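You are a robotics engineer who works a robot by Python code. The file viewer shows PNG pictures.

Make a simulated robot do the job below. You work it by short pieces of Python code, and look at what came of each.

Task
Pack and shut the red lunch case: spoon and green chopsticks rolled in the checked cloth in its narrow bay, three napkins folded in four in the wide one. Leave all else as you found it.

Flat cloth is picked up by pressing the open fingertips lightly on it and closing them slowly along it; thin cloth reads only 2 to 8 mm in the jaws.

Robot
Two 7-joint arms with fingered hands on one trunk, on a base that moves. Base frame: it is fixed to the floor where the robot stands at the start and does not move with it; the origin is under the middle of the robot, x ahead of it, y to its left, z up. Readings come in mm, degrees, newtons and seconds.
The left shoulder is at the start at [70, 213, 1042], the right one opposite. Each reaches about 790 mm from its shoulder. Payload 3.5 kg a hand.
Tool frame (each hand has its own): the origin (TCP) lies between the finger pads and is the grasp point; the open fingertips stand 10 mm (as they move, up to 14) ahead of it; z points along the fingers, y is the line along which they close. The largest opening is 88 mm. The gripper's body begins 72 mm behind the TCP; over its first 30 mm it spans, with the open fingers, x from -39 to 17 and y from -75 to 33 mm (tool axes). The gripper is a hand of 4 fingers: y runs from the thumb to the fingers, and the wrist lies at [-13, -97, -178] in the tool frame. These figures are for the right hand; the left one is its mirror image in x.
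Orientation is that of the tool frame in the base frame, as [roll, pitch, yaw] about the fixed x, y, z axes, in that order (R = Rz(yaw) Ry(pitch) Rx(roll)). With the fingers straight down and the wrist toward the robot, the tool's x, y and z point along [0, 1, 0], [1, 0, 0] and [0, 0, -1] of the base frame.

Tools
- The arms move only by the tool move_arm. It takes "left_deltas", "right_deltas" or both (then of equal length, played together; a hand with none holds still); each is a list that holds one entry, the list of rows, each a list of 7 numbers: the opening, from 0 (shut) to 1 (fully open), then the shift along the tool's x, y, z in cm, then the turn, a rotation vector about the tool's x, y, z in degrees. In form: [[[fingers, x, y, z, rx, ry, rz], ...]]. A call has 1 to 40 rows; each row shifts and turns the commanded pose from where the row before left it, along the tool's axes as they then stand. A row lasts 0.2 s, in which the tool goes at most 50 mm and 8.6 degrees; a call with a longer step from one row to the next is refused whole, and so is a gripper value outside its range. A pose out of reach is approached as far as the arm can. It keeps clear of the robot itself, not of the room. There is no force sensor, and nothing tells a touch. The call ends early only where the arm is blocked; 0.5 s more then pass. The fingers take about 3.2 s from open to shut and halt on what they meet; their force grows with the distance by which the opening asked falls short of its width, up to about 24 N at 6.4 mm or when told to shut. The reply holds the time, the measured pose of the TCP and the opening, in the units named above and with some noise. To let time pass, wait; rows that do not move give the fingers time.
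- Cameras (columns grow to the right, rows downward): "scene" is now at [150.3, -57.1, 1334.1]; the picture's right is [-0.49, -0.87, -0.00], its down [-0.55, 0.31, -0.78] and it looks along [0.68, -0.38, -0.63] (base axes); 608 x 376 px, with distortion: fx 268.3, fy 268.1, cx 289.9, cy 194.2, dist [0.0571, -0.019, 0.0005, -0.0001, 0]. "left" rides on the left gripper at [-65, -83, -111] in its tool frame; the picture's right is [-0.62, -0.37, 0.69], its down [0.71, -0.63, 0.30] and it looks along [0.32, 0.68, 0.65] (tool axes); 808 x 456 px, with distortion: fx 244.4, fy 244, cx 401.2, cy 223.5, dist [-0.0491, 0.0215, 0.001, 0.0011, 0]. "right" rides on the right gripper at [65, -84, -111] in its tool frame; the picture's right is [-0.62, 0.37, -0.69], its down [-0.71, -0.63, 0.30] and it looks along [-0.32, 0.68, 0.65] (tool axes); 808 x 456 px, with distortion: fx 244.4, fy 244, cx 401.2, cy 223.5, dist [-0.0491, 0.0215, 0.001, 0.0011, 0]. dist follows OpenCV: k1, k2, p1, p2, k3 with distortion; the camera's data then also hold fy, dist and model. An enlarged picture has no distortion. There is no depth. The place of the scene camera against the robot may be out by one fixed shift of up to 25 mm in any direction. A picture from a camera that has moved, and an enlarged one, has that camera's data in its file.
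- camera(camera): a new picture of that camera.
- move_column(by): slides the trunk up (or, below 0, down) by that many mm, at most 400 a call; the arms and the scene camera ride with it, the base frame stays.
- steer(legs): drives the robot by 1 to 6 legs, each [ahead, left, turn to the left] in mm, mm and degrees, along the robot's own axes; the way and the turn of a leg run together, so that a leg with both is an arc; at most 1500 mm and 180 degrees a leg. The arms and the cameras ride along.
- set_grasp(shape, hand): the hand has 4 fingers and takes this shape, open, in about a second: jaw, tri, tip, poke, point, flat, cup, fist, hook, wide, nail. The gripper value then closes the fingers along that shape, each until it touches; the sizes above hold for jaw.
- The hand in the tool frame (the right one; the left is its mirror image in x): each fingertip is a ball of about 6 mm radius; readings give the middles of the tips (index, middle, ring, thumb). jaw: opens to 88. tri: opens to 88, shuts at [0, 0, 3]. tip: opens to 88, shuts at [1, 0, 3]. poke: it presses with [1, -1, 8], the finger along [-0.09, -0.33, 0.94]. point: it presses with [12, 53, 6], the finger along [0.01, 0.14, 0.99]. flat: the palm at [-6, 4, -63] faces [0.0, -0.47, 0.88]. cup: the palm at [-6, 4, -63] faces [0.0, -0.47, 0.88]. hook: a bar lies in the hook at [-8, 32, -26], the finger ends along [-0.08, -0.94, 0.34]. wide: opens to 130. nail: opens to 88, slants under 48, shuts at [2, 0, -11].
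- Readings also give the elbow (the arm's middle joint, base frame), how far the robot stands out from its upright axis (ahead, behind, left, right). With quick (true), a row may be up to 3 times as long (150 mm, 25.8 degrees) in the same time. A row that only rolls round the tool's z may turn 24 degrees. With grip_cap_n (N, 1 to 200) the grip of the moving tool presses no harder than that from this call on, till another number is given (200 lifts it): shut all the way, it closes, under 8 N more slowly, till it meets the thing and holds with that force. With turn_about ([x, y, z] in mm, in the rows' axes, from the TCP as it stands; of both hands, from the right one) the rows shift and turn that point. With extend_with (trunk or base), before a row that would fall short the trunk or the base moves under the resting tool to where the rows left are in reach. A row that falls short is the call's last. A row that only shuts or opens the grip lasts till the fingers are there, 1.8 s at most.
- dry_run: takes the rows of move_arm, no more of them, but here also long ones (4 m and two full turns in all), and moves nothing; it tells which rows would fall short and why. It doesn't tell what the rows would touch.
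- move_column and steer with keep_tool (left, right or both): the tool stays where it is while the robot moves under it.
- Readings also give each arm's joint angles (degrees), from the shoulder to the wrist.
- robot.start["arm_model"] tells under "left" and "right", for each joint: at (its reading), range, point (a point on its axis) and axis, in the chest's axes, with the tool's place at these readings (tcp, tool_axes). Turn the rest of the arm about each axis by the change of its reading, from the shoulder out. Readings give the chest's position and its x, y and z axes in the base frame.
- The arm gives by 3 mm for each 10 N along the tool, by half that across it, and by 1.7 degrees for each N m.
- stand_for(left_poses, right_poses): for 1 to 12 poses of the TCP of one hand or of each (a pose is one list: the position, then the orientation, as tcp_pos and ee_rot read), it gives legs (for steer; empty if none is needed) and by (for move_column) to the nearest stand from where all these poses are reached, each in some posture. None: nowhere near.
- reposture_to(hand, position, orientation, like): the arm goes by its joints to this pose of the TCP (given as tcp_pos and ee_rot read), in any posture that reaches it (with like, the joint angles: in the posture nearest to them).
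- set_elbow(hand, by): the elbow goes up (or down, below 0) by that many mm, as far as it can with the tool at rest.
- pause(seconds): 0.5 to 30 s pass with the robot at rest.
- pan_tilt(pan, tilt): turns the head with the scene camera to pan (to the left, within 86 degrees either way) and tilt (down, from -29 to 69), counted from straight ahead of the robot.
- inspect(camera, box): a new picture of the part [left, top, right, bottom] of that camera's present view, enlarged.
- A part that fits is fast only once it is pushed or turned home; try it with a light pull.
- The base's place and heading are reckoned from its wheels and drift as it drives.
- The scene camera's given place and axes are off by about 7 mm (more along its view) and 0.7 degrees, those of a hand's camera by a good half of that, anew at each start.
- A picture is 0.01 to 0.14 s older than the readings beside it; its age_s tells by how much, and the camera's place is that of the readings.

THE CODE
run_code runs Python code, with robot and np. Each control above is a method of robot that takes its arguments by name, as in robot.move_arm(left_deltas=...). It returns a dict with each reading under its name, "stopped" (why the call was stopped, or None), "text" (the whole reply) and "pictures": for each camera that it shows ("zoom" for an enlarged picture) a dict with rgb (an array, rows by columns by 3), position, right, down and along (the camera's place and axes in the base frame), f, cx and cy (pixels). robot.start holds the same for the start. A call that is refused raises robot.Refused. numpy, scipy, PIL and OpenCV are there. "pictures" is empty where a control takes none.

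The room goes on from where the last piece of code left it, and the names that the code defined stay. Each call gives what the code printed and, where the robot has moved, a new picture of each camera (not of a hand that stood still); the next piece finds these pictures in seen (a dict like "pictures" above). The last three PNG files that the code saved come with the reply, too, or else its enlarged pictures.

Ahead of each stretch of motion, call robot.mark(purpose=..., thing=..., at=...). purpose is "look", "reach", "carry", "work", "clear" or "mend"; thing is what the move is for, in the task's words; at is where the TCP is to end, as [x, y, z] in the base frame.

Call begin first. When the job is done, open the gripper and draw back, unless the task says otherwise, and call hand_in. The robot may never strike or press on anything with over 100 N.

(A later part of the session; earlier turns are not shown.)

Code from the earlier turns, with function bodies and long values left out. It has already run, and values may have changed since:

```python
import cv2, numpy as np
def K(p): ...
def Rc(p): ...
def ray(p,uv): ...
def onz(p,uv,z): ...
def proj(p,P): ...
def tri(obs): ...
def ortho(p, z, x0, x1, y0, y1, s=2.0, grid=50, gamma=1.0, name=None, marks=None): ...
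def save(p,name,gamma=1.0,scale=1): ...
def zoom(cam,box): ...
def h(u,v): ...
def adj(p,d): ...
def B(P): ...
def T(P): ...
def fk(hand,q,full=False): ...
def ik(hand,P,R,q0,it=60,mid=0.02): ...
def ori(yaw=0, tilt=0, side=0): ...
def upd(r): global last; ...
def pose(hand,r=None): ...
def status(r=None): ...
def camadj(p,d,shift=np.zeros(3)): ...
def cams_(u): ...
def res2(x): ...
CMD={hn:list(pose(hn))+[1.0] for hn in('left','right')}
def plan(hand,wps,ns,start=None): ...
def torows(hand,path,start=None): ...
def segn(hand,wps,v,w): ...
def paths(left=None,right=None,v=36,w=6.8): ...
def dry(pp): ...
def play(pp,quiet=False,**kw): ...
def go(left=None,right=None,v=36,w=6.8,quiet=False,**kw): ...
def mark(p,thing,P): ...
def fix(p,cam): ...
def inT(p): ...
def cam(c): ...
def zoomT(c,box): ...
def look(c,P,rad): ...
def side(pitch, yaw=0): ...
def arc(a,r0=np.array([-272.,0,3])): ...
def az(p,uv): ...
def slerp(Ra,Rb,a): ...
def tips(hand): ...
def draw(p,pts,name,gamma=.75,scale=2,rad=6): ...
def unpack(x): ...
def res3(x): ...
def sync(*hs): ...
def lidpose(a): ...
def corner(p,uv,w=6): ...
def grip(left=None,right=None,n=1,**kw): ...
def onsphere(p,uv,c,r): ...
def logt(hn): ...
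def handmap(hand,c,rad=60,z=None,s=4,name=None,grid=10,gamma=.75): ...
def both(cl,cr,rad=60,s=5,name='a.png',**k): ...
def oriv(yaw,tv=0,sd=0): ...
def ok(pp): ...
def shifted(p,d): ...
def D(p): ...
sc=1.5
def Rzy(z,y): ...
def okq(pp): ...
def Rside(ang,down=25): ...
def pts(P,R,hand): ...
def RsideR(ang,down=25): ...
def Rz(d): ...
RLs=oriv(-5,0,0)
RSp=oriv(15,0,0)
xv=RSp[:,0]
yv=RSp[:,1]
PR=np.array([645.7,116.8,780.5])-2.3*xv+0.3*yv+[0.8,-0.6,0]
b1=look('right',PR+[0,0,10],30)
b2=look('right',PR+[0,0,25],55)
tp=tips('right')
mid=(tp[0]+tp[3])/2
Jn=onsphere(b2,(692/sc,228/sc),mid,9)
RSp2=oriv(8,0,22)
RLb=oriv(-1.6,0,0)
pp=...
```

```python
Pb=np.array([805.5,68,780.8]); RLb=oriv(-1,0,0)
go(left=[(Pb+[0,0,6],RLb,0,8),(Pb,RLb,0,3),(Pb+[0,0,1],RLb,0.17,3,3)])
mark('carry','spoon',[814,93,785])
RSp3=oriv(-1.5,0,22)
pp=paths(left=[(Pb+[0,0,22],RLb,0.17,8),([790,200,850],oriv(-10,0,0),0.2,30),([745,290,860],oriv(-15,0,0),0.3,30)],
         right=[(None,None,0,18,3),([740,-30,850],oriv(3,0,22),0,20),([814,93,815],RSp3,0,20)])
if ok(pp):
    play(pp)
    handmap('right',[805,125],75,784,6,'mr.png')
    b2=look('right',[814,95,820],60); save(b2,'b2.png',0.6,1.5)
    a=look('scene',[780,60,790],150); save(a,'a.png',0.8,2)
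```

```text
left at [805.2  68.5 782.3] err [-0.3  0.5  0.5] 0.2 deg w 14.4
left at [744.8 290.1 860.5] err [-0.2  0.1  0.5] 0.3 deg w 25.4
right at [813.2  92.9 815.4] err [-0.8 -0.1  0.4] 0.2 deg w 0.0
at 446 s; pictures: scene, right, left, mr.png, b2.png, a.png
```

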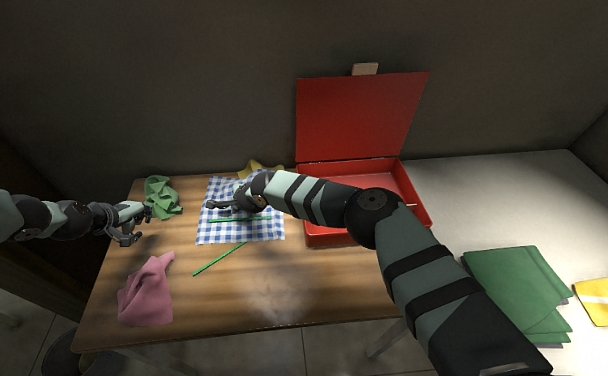

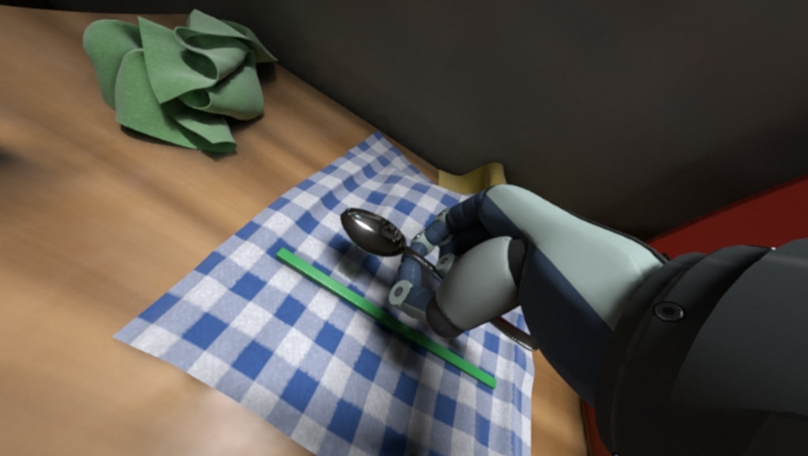

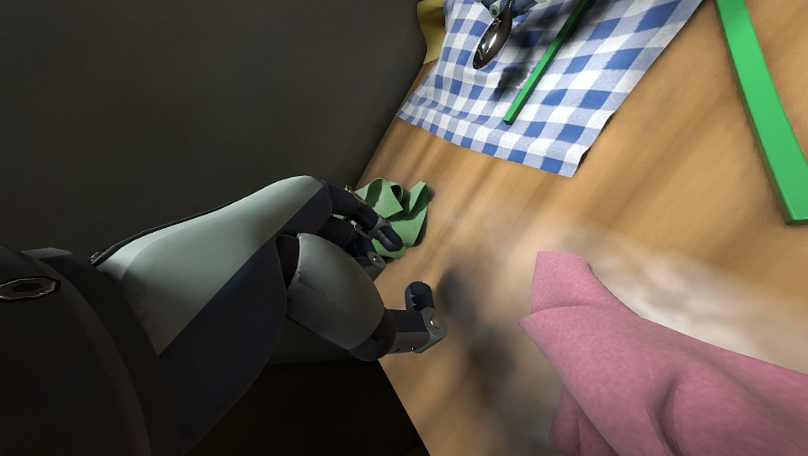

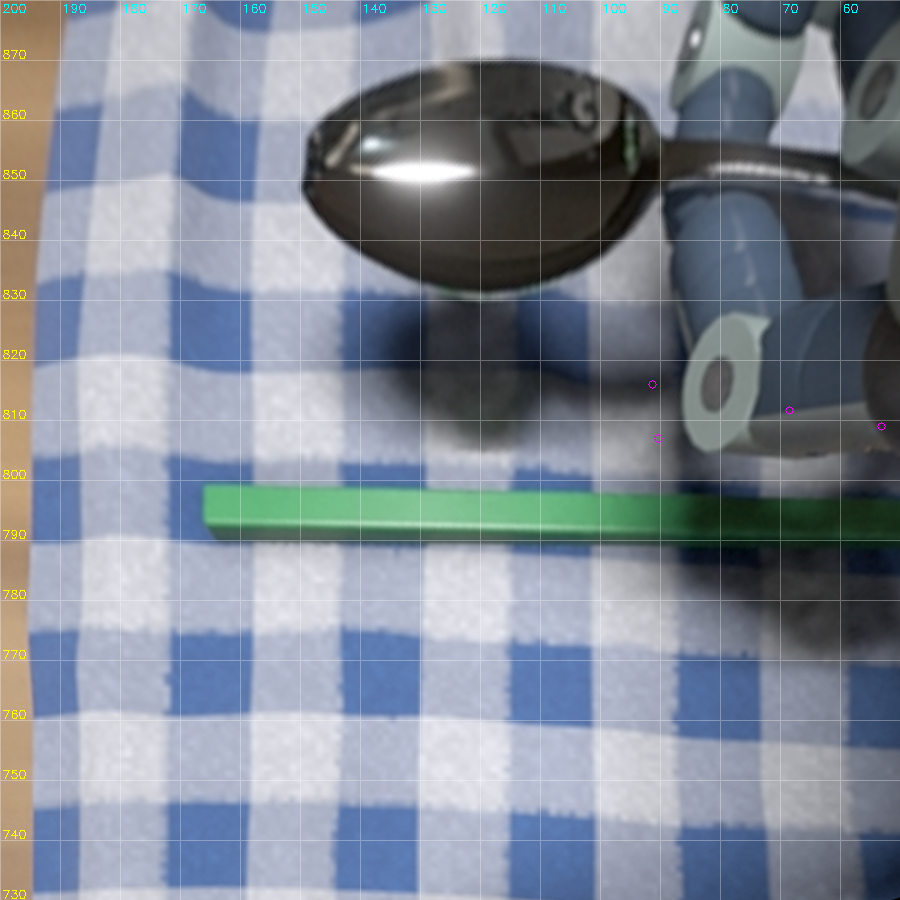

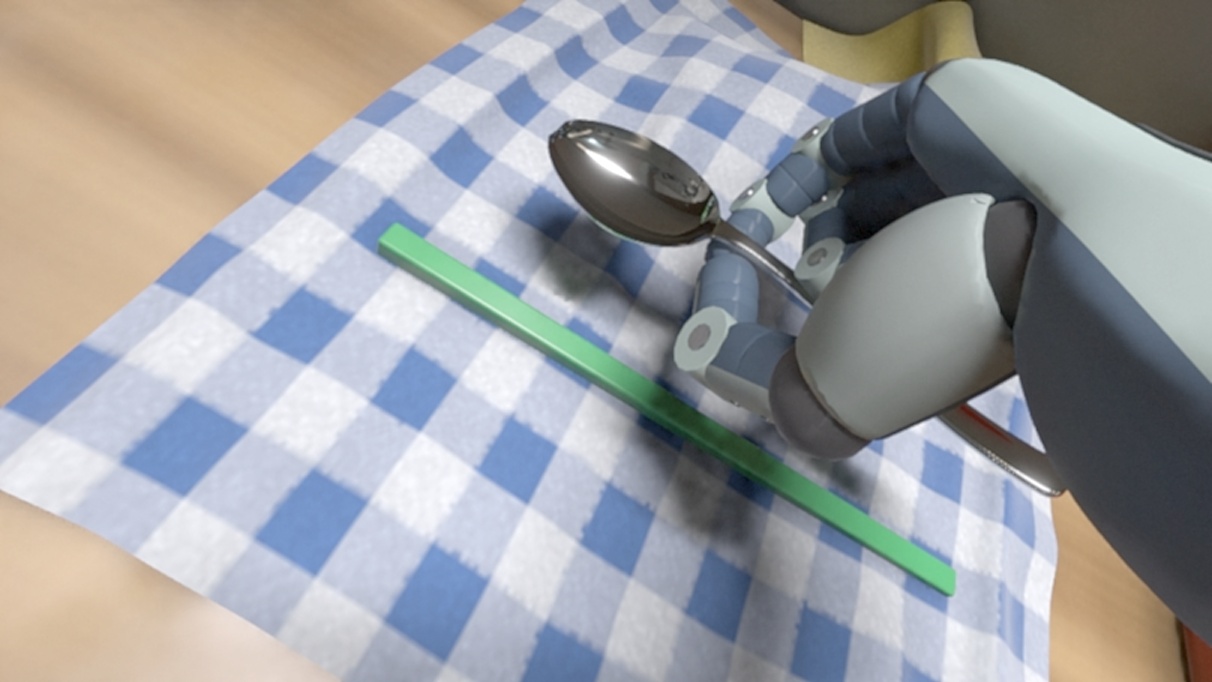

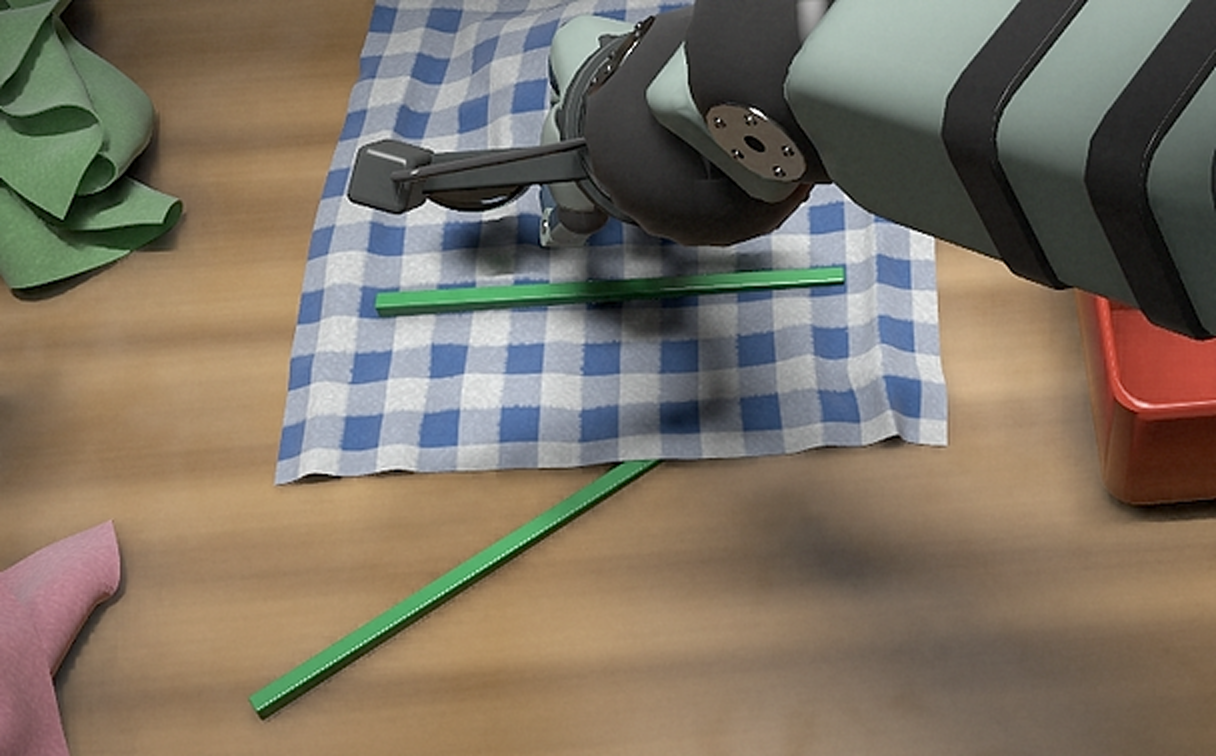

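```python
Ps=np.array([818,93.5,776.5])
go(right=[(Ps+[0,0,10],RSp3,0,8),(Ps,RSp3,0,3),(Ps,RSp3,0.16,3,3)])
b1=look('right',[814,95,790],60); save(b1,'b1.png',0.6,1.5)
mark('reach','green chopstick',[687,112,771])
RS2=oriv(33,0,0)
pp=paths(right=[(Ps+[0,-8,22],RSp3,0.18,7),([770,90,835],oriv(15,0,10),0.2,22),([688,111,800],RS2,0.2,20)])
if ok(pp):
    play(pp)
    handmap('right',[690,112],55,783,8,'mr.png')
    save(cam('right'),'r.png',0.7,1.5)
```

```text
right at [817.7  94.2 776.8] err [-0.3  0.7  0.3] 0.2 deg w 17.6
right at [686.9 111.  800.4] err [-1.1 -0.   0.4] 0.4 deg w 17.9
at 454 s; pictures: scene, right, b1.png, mr.png, r.png
```

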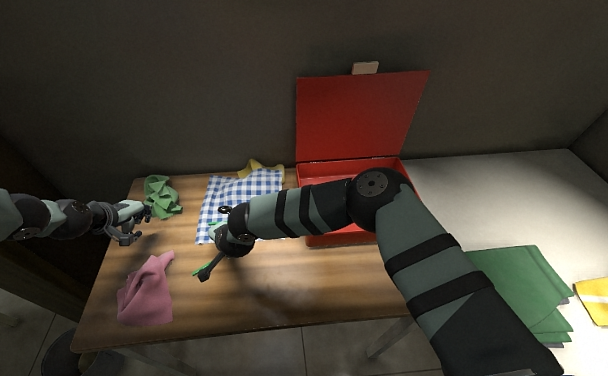

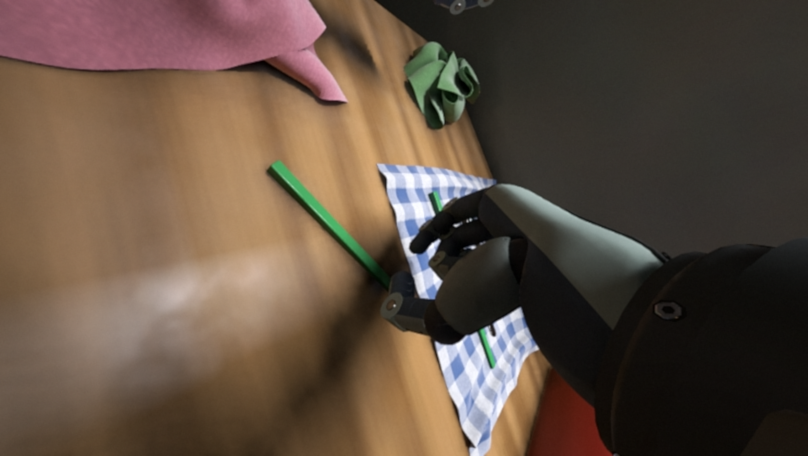

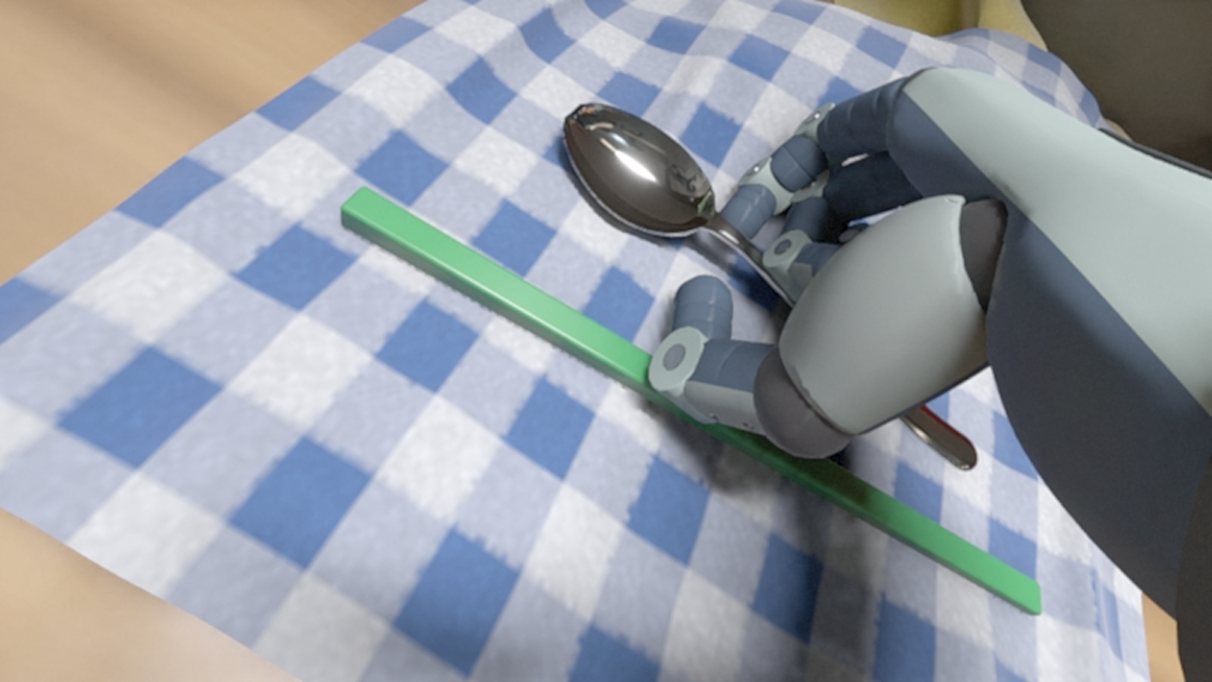

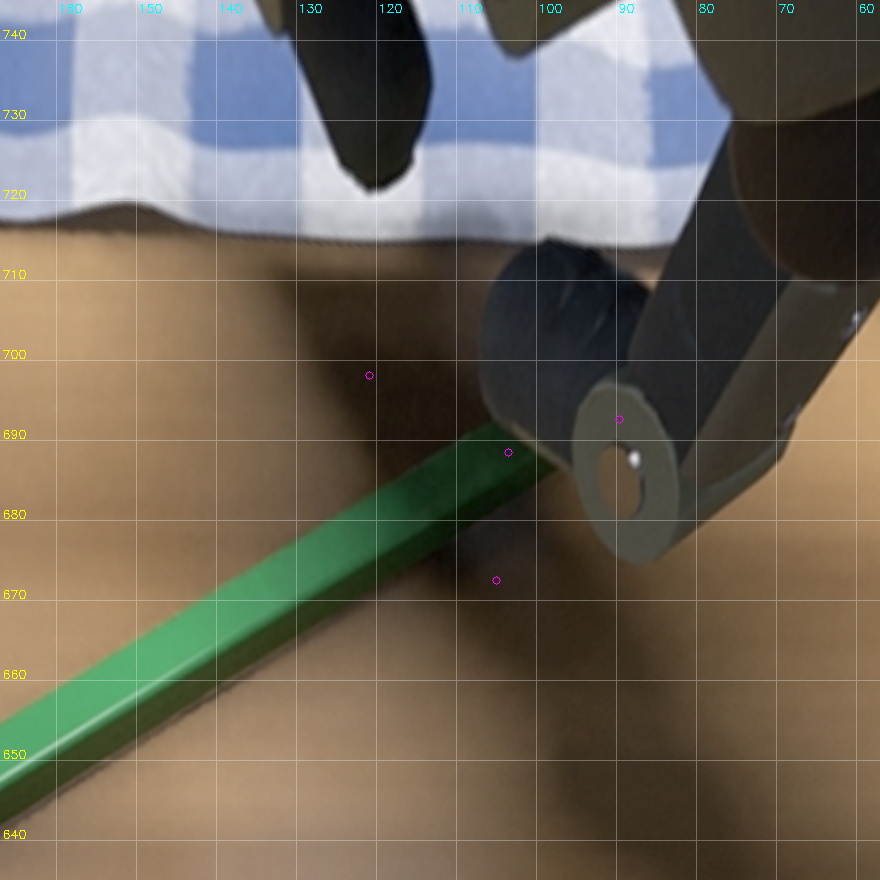

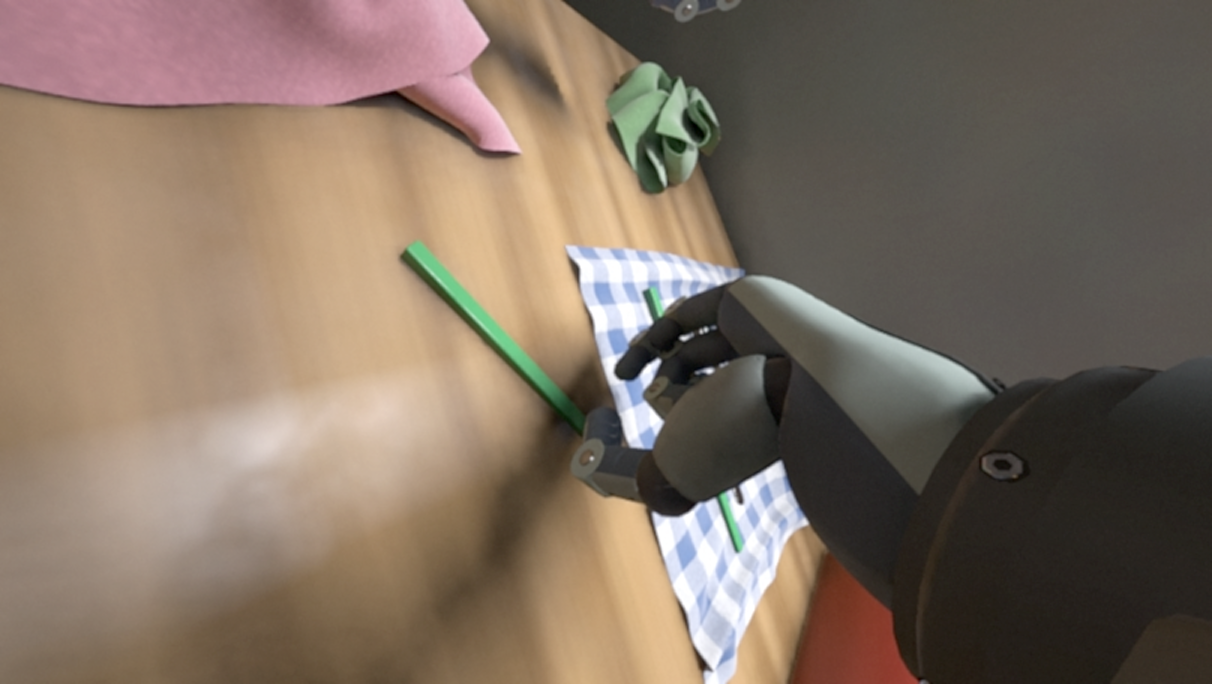

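```python
pr=cam('right'); e=onz(pr,(277,166),783); print('end',e)
RS2=oriv(32,0,0); PR=np.array([687,111,771.0])
go(right=[(PR+[0,0,6],RS2,0.19,10),(PR,RS2,0.19,3)])
grip(right=0,grip_cap_n=6)
print('grip from left end',np.linalg.norm((tips('right')[0]+tips('right')[3])[:2]/2-e[:2]))
mark('carry','green chopstick',[782,74,776])
ax=RS2[:,0]; Ra=oriv(-1,0,0)
pp=paths(right=[(PR+ax*38+[0,0,3],RS2,0,10),(PR+ax*42+[0,0,32],RS2,0,10),([783,74,803],Ra,0,20)])
if ok(pp):
    play(pp)
    handmap('right',[795,130],70,784,6,'mr.png')
    save(cam('right'),'r.png',0.7,1.5); save(cam('left'),'l.png',0.7,1.5)
```

```text
end [636.6 188.8 783. ]
right at [686.9 111.8 773.1] err [-0.1  0.8  2.1] 0.4 deg w 18.3
right at [687.6 112.4 773. ] err [0.6 1.4 2. ] 0.5 deg w 9.4
grip from left end 89.27962704573142
right at [783.2  74.5 803. ] err [0.2 0.5 0. ] 0.1 deg w 3.9
at 459 s; pictures: scene, right, mr.png, r.png, l.png
```

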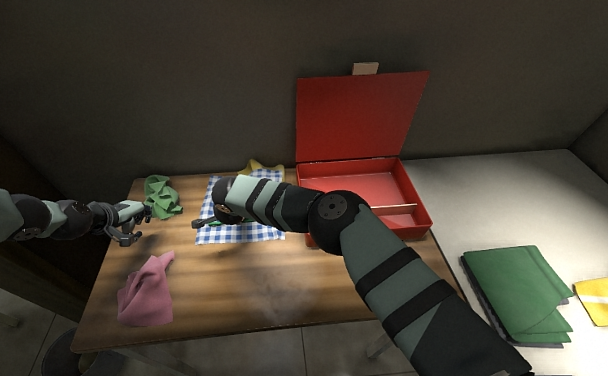

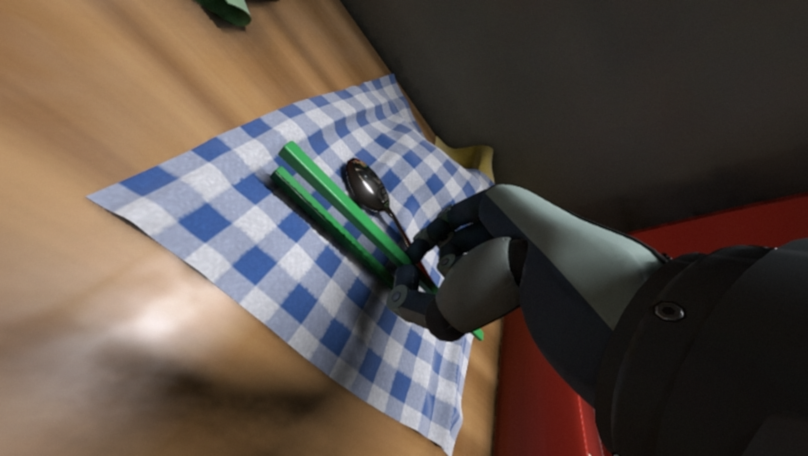

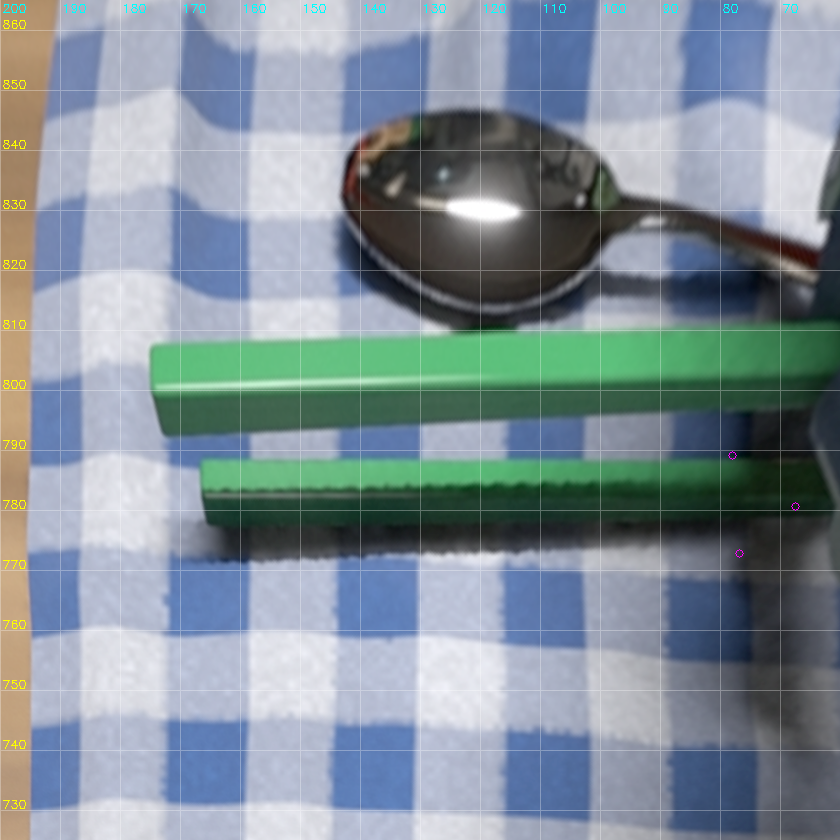

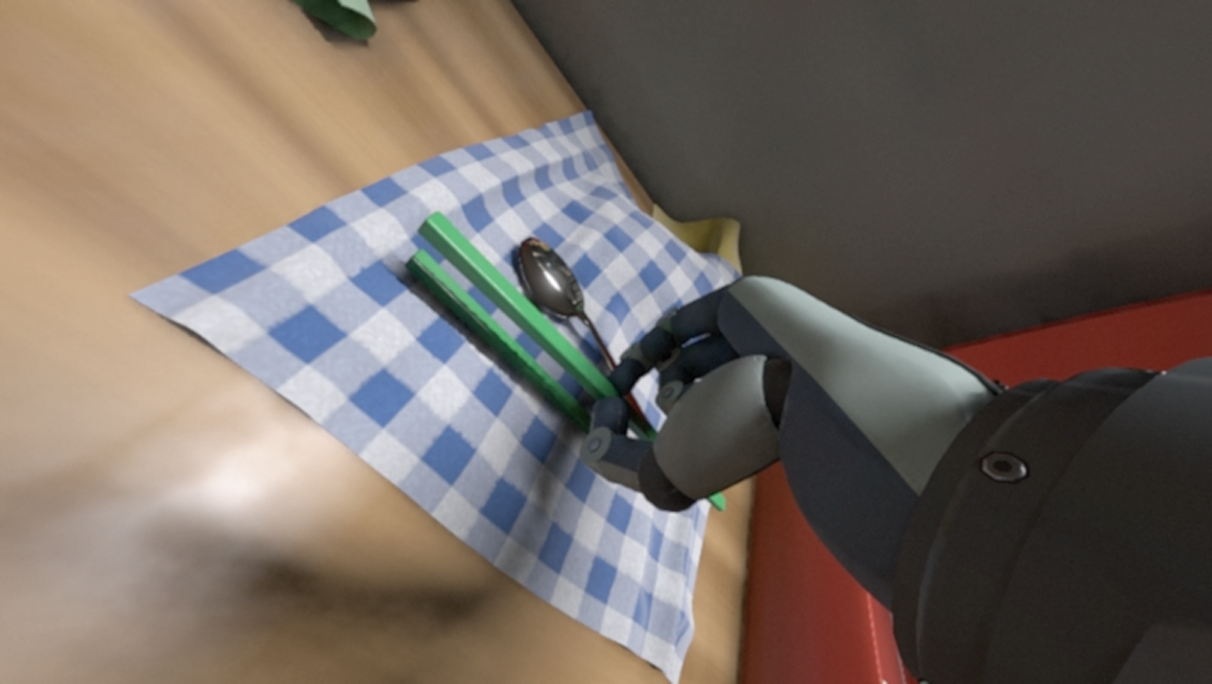

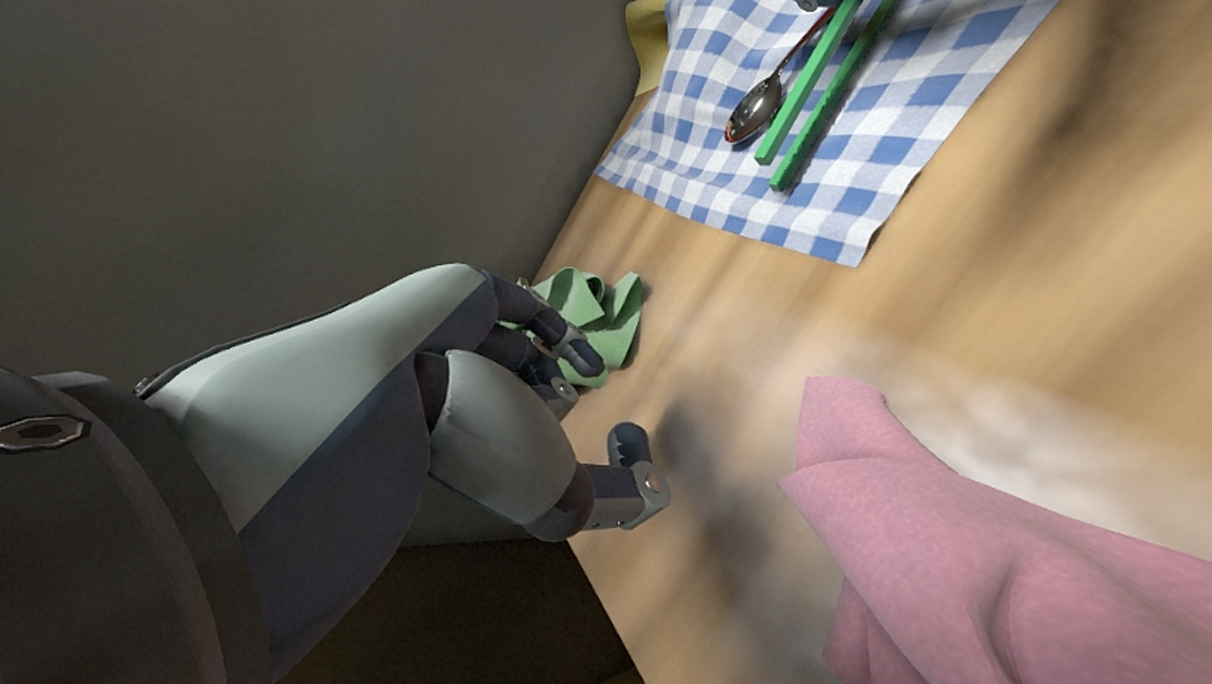

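```python
Ra=oriv(-3.5,0,0)
mark('carry','green chopstick',[787,74,776])
go(right=[([766,74.5,788],Ra,0,12),([766,74.5,776.8],Ra,0,5),([786,73.5,776.8],Ra,0,5),([786,73.5,777],Ra,0.16,3,3)])
mark('clear','green chopstick',[740,-42,830])
pp=paths(right=[([786,73,800],Ra,0.17,8),([750,-10,840],oriv(0,0,0),0.3,25),([738,-38,845],oriv(0,0,0),0.35,25)],
         left=[(None,None,0.3,8,3),([750,230,855],oriv(-8,0,0),0.35,25),([752,172,850],oriv(-2,0,0),0.35,25)])
if ok(pp):
    play(pp)
    a=look('scene',[790,60,790],130); save(a,'a.png',0.8,2)
    handmap('left',[790,100],110,788,4,'ml.png')
    handmap('right',[780,30],110,783,4,'mr.png')
```

```text
right at [786.4  74.9 776.6] err [ 0.4  1.4 -0.4] 0.2 deg w 11.7
left at [751.5 171.9 850.8] err [-0.5 -0.1  0.8] 0.1 deg w 29.6
right at [737.3 -37.8 844.9] err [-0.7  0.2 -0.1] 0.2 deg w 31.2
at 465 s; pictures: scene, right, left, a.png, ml.png, mr.png
```

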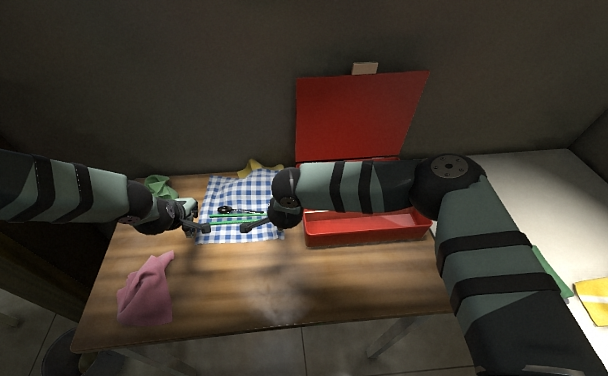

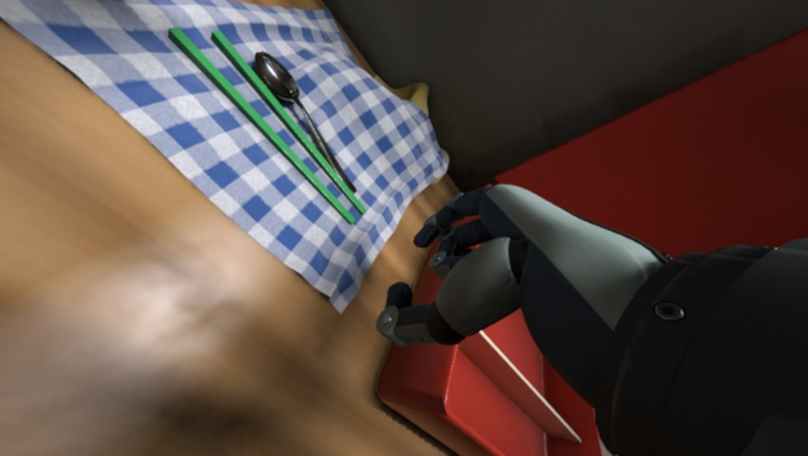

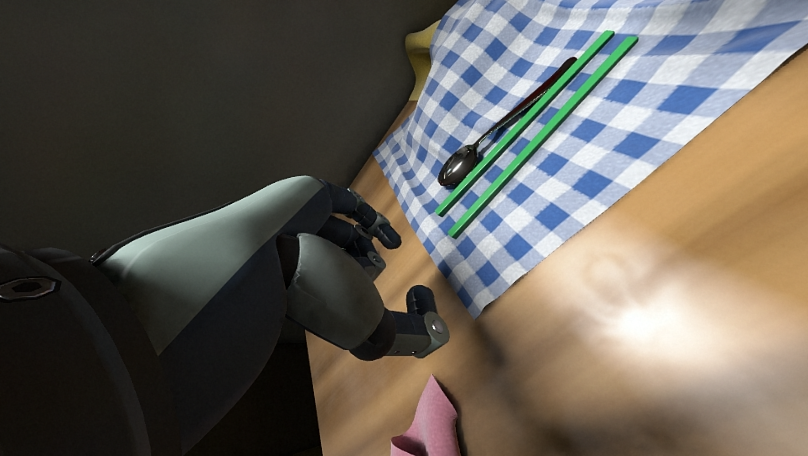

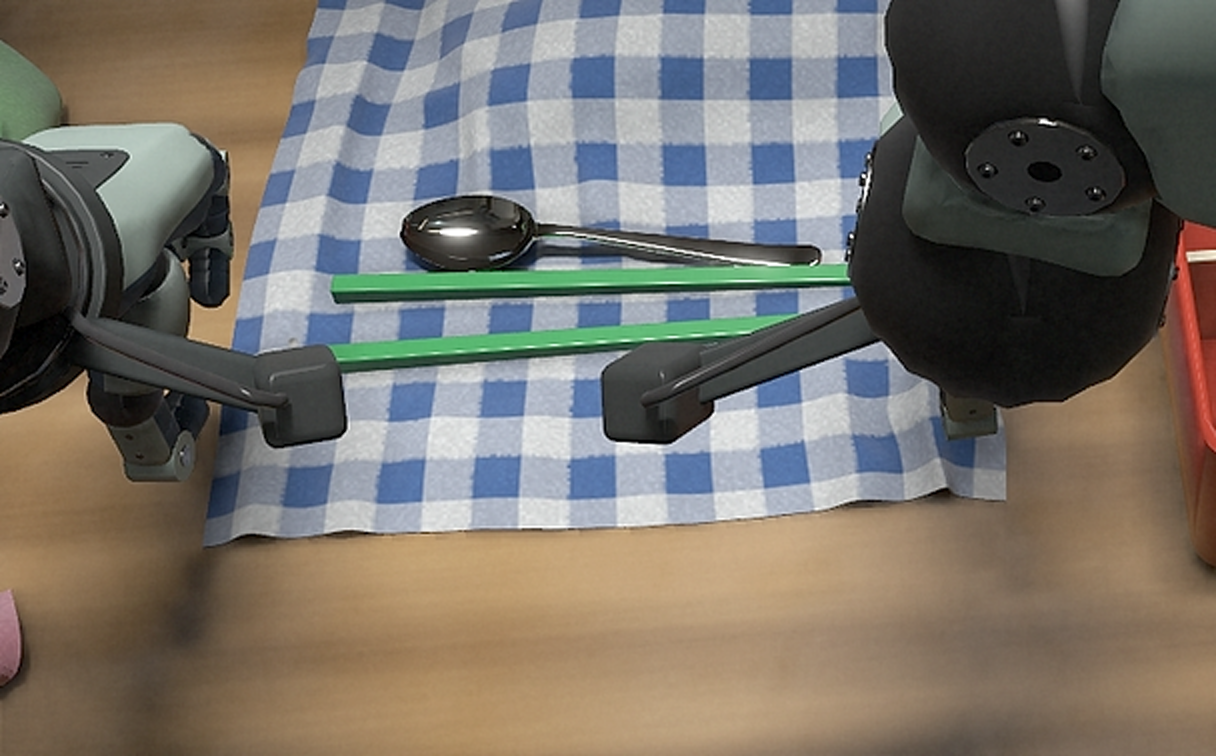

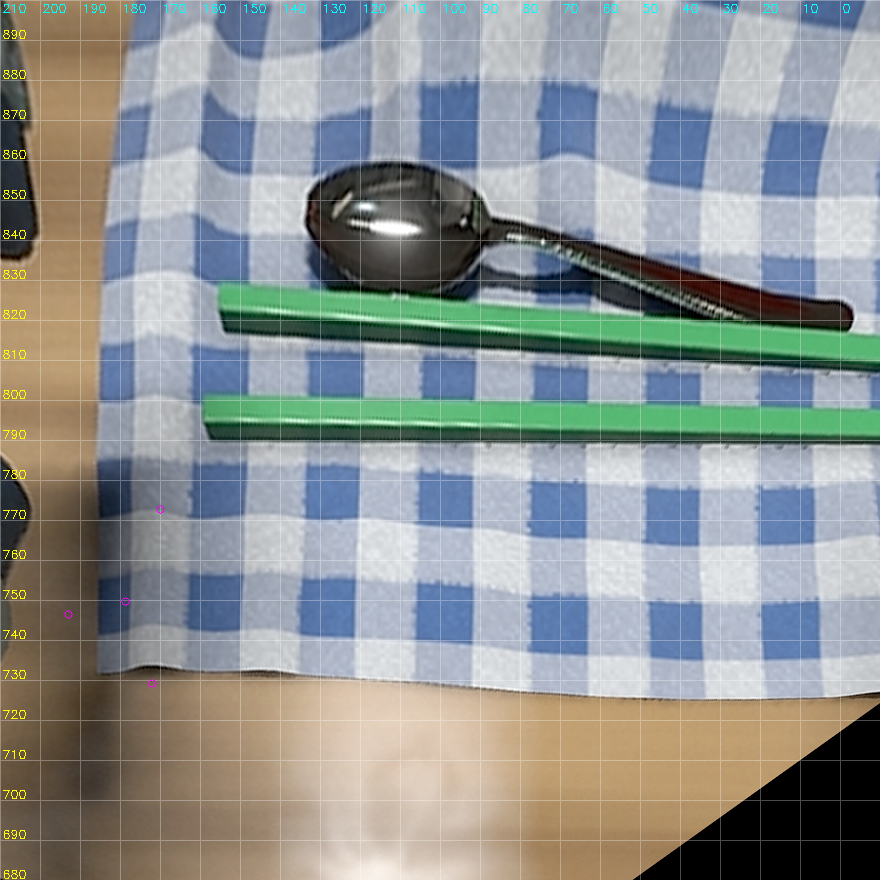

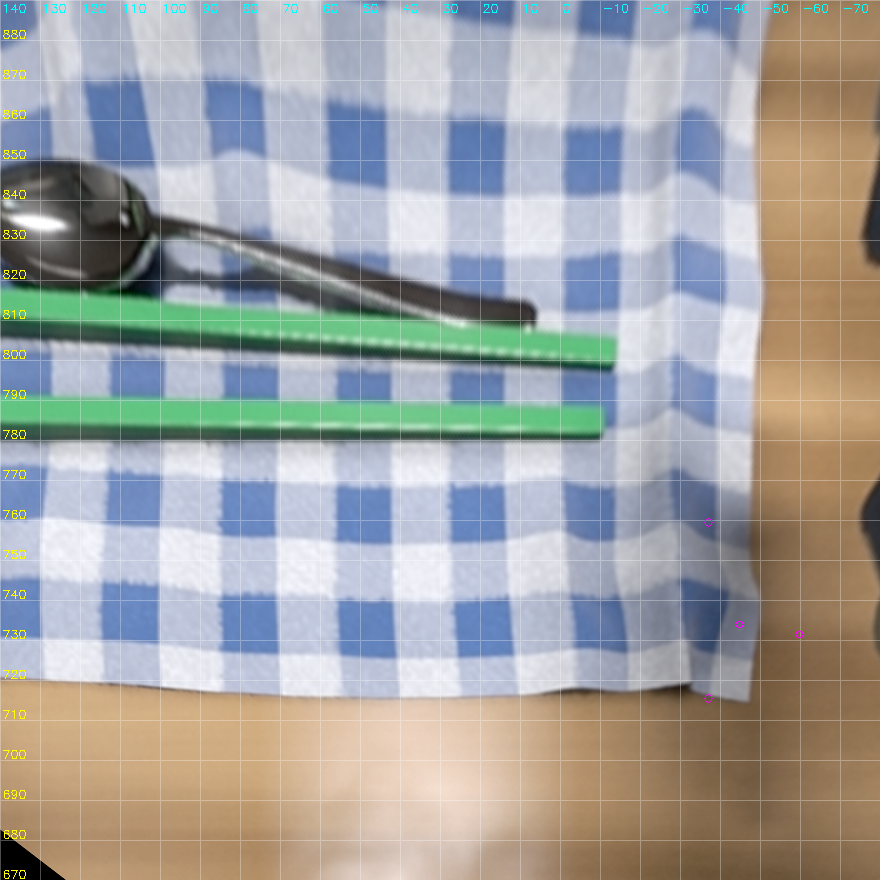

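```python
mark('reach','checked cloth',[760,166,790])
upd(robot.set_grasp(shape='jaw',hand='left')); CMD['left'][2]=1
upd(robot.set_grasp(shape='jaw',hand='right')); CMD['right'][2]=1
RLf=oriv(-6,0,0); RRf=oriv(3,0,0)
g0=0.36; half=(88*g0+12)/2
PL=np.array([733+5,167,789.5])+RLf[:,1]*half; PR=np.array([717.5+5,-19,785.0])+RRf[:,1]*half
print(PL,PR)
pp=paths(left=[(PL+[0,0,35],RLf,g0,20,7),(PL+[0,0,8],RLf,g0,14),(PL,RLf,g0,4)],right=[(PR+[0,0,35],RRf,g0,20,7),(PR+[0,0,8],RRf,g0,14),(PR,RRf,g0,4)])
if ok(pp):
    play(pp)
    b=look('left',PL,45); save(b,'b.png',0.7,1.5); c=look('right',PR,45); save(c,'c.png',0.7,1.5)
```

```text
[759.7 164.7 789.5] [744.3 -17.9 785. ]
left at [759.1 164.1 791.9] err [-0.6 -0.6  2.4] 0.1 deg w 32.4
right at [744.6 -17.8 787.7] err [0.3 0.  2.7] 0.2 deg w 32.8
at 470 s; pictures: scene, right, left, b.png, c.png
```

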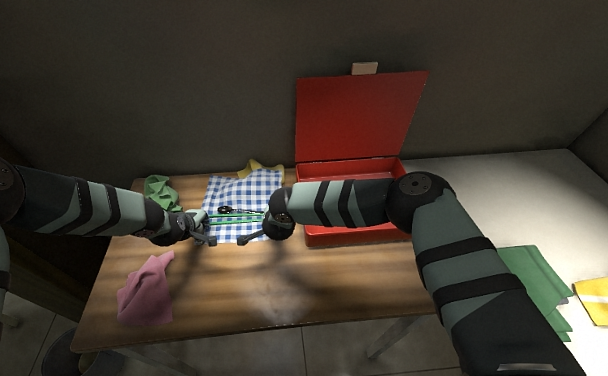

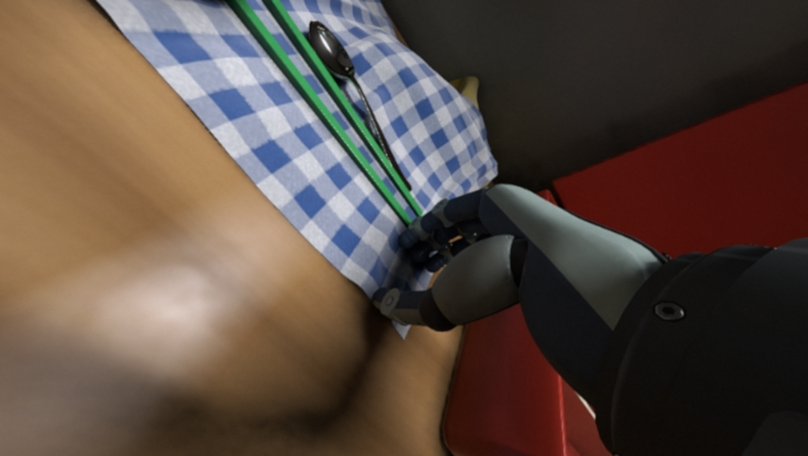

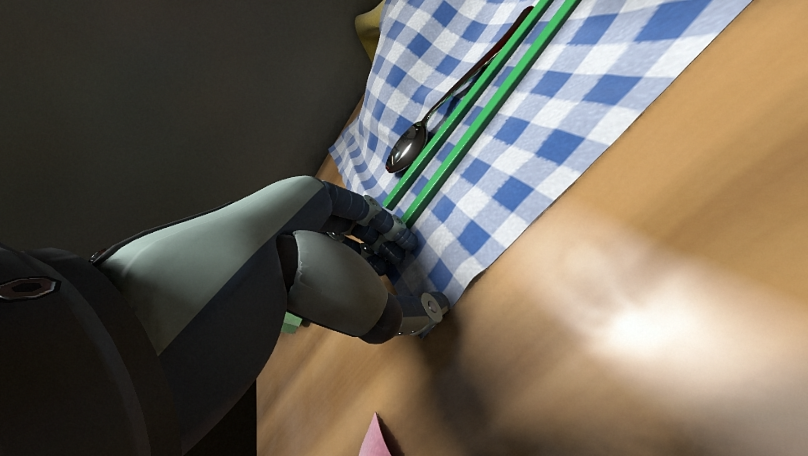

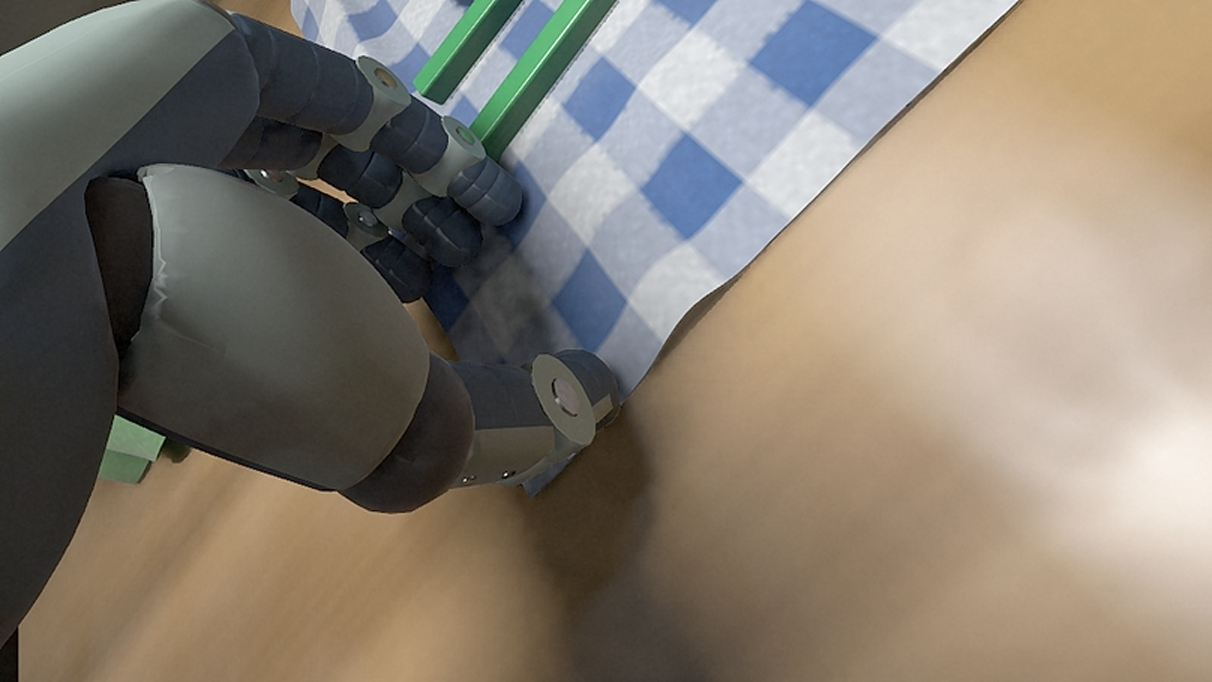

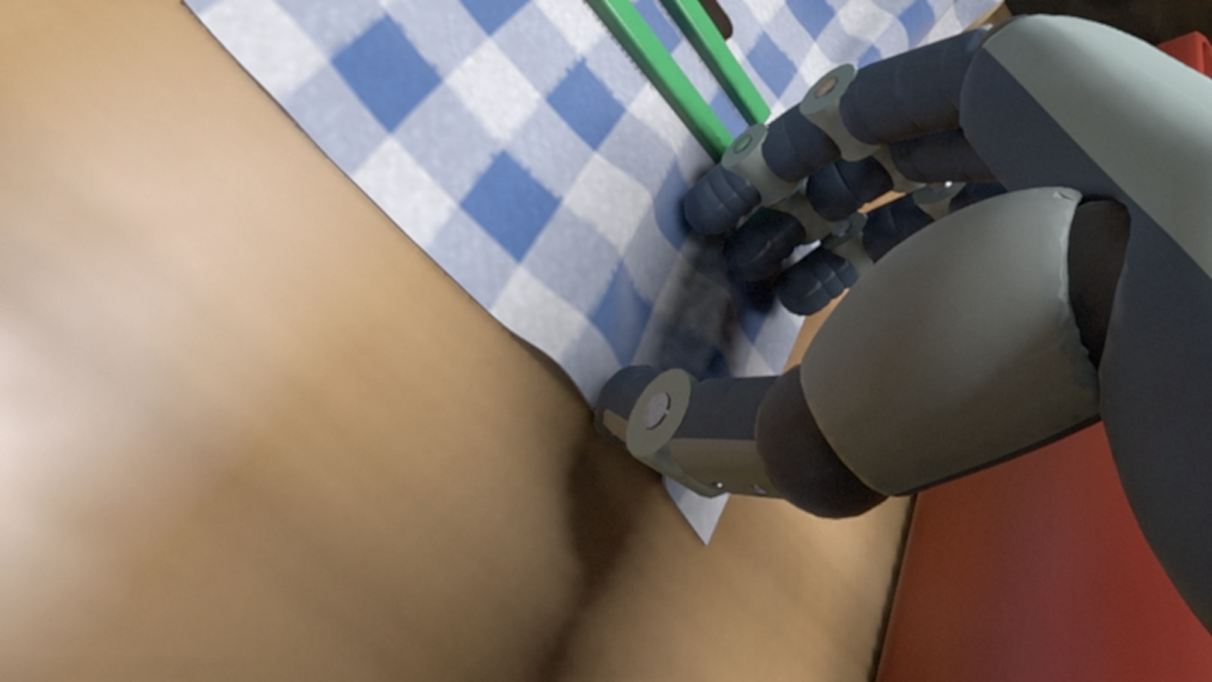

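```python
PL2=PL+RLf[:,1]*11; PR2=PR+RRf[:,1]*11
go(left=[(PL2,RLf,0.03,5,7),(None,None,0,5,2)],right=[(PR2,RRf,0.03,5,7),(None,None,0,5,2)],grip_cap_n=10)
mark('work','checked cloth',[630,73,797])
go(left=[(PL2+[-8,0,10],RLf,0,5)],right=[(PR2+[-8,0,10],RRf,0,5)])
b=look('left',PL2,55); save(b,'b.png',0.7,1.5); c=look('right',PR2,55); save(c,'c.png',0.7,1.5)
a=look('scene',[790,60,790],130); save(a,'a.png',0.8,2)
```

```text
left at [770.7 162.3 792.4] err [ 0.  -1.3  2.9] 0.2 deg w 0.0
right at [754.6 -16.7 786.7] err [-0.7  0.6  1.7] 0.4 deg w 7.8
left at [762.1 163.2 799.7] err [-0.6 -0.4  0.2] 0.2 deg w 0.0
right at [746.9 -16.5 794.4] err [-0.4  0.8 -0.6] 0.1 deg w 4.3
at 479 s; pictures: scene, right, left, b.png, c.png, a.png
```

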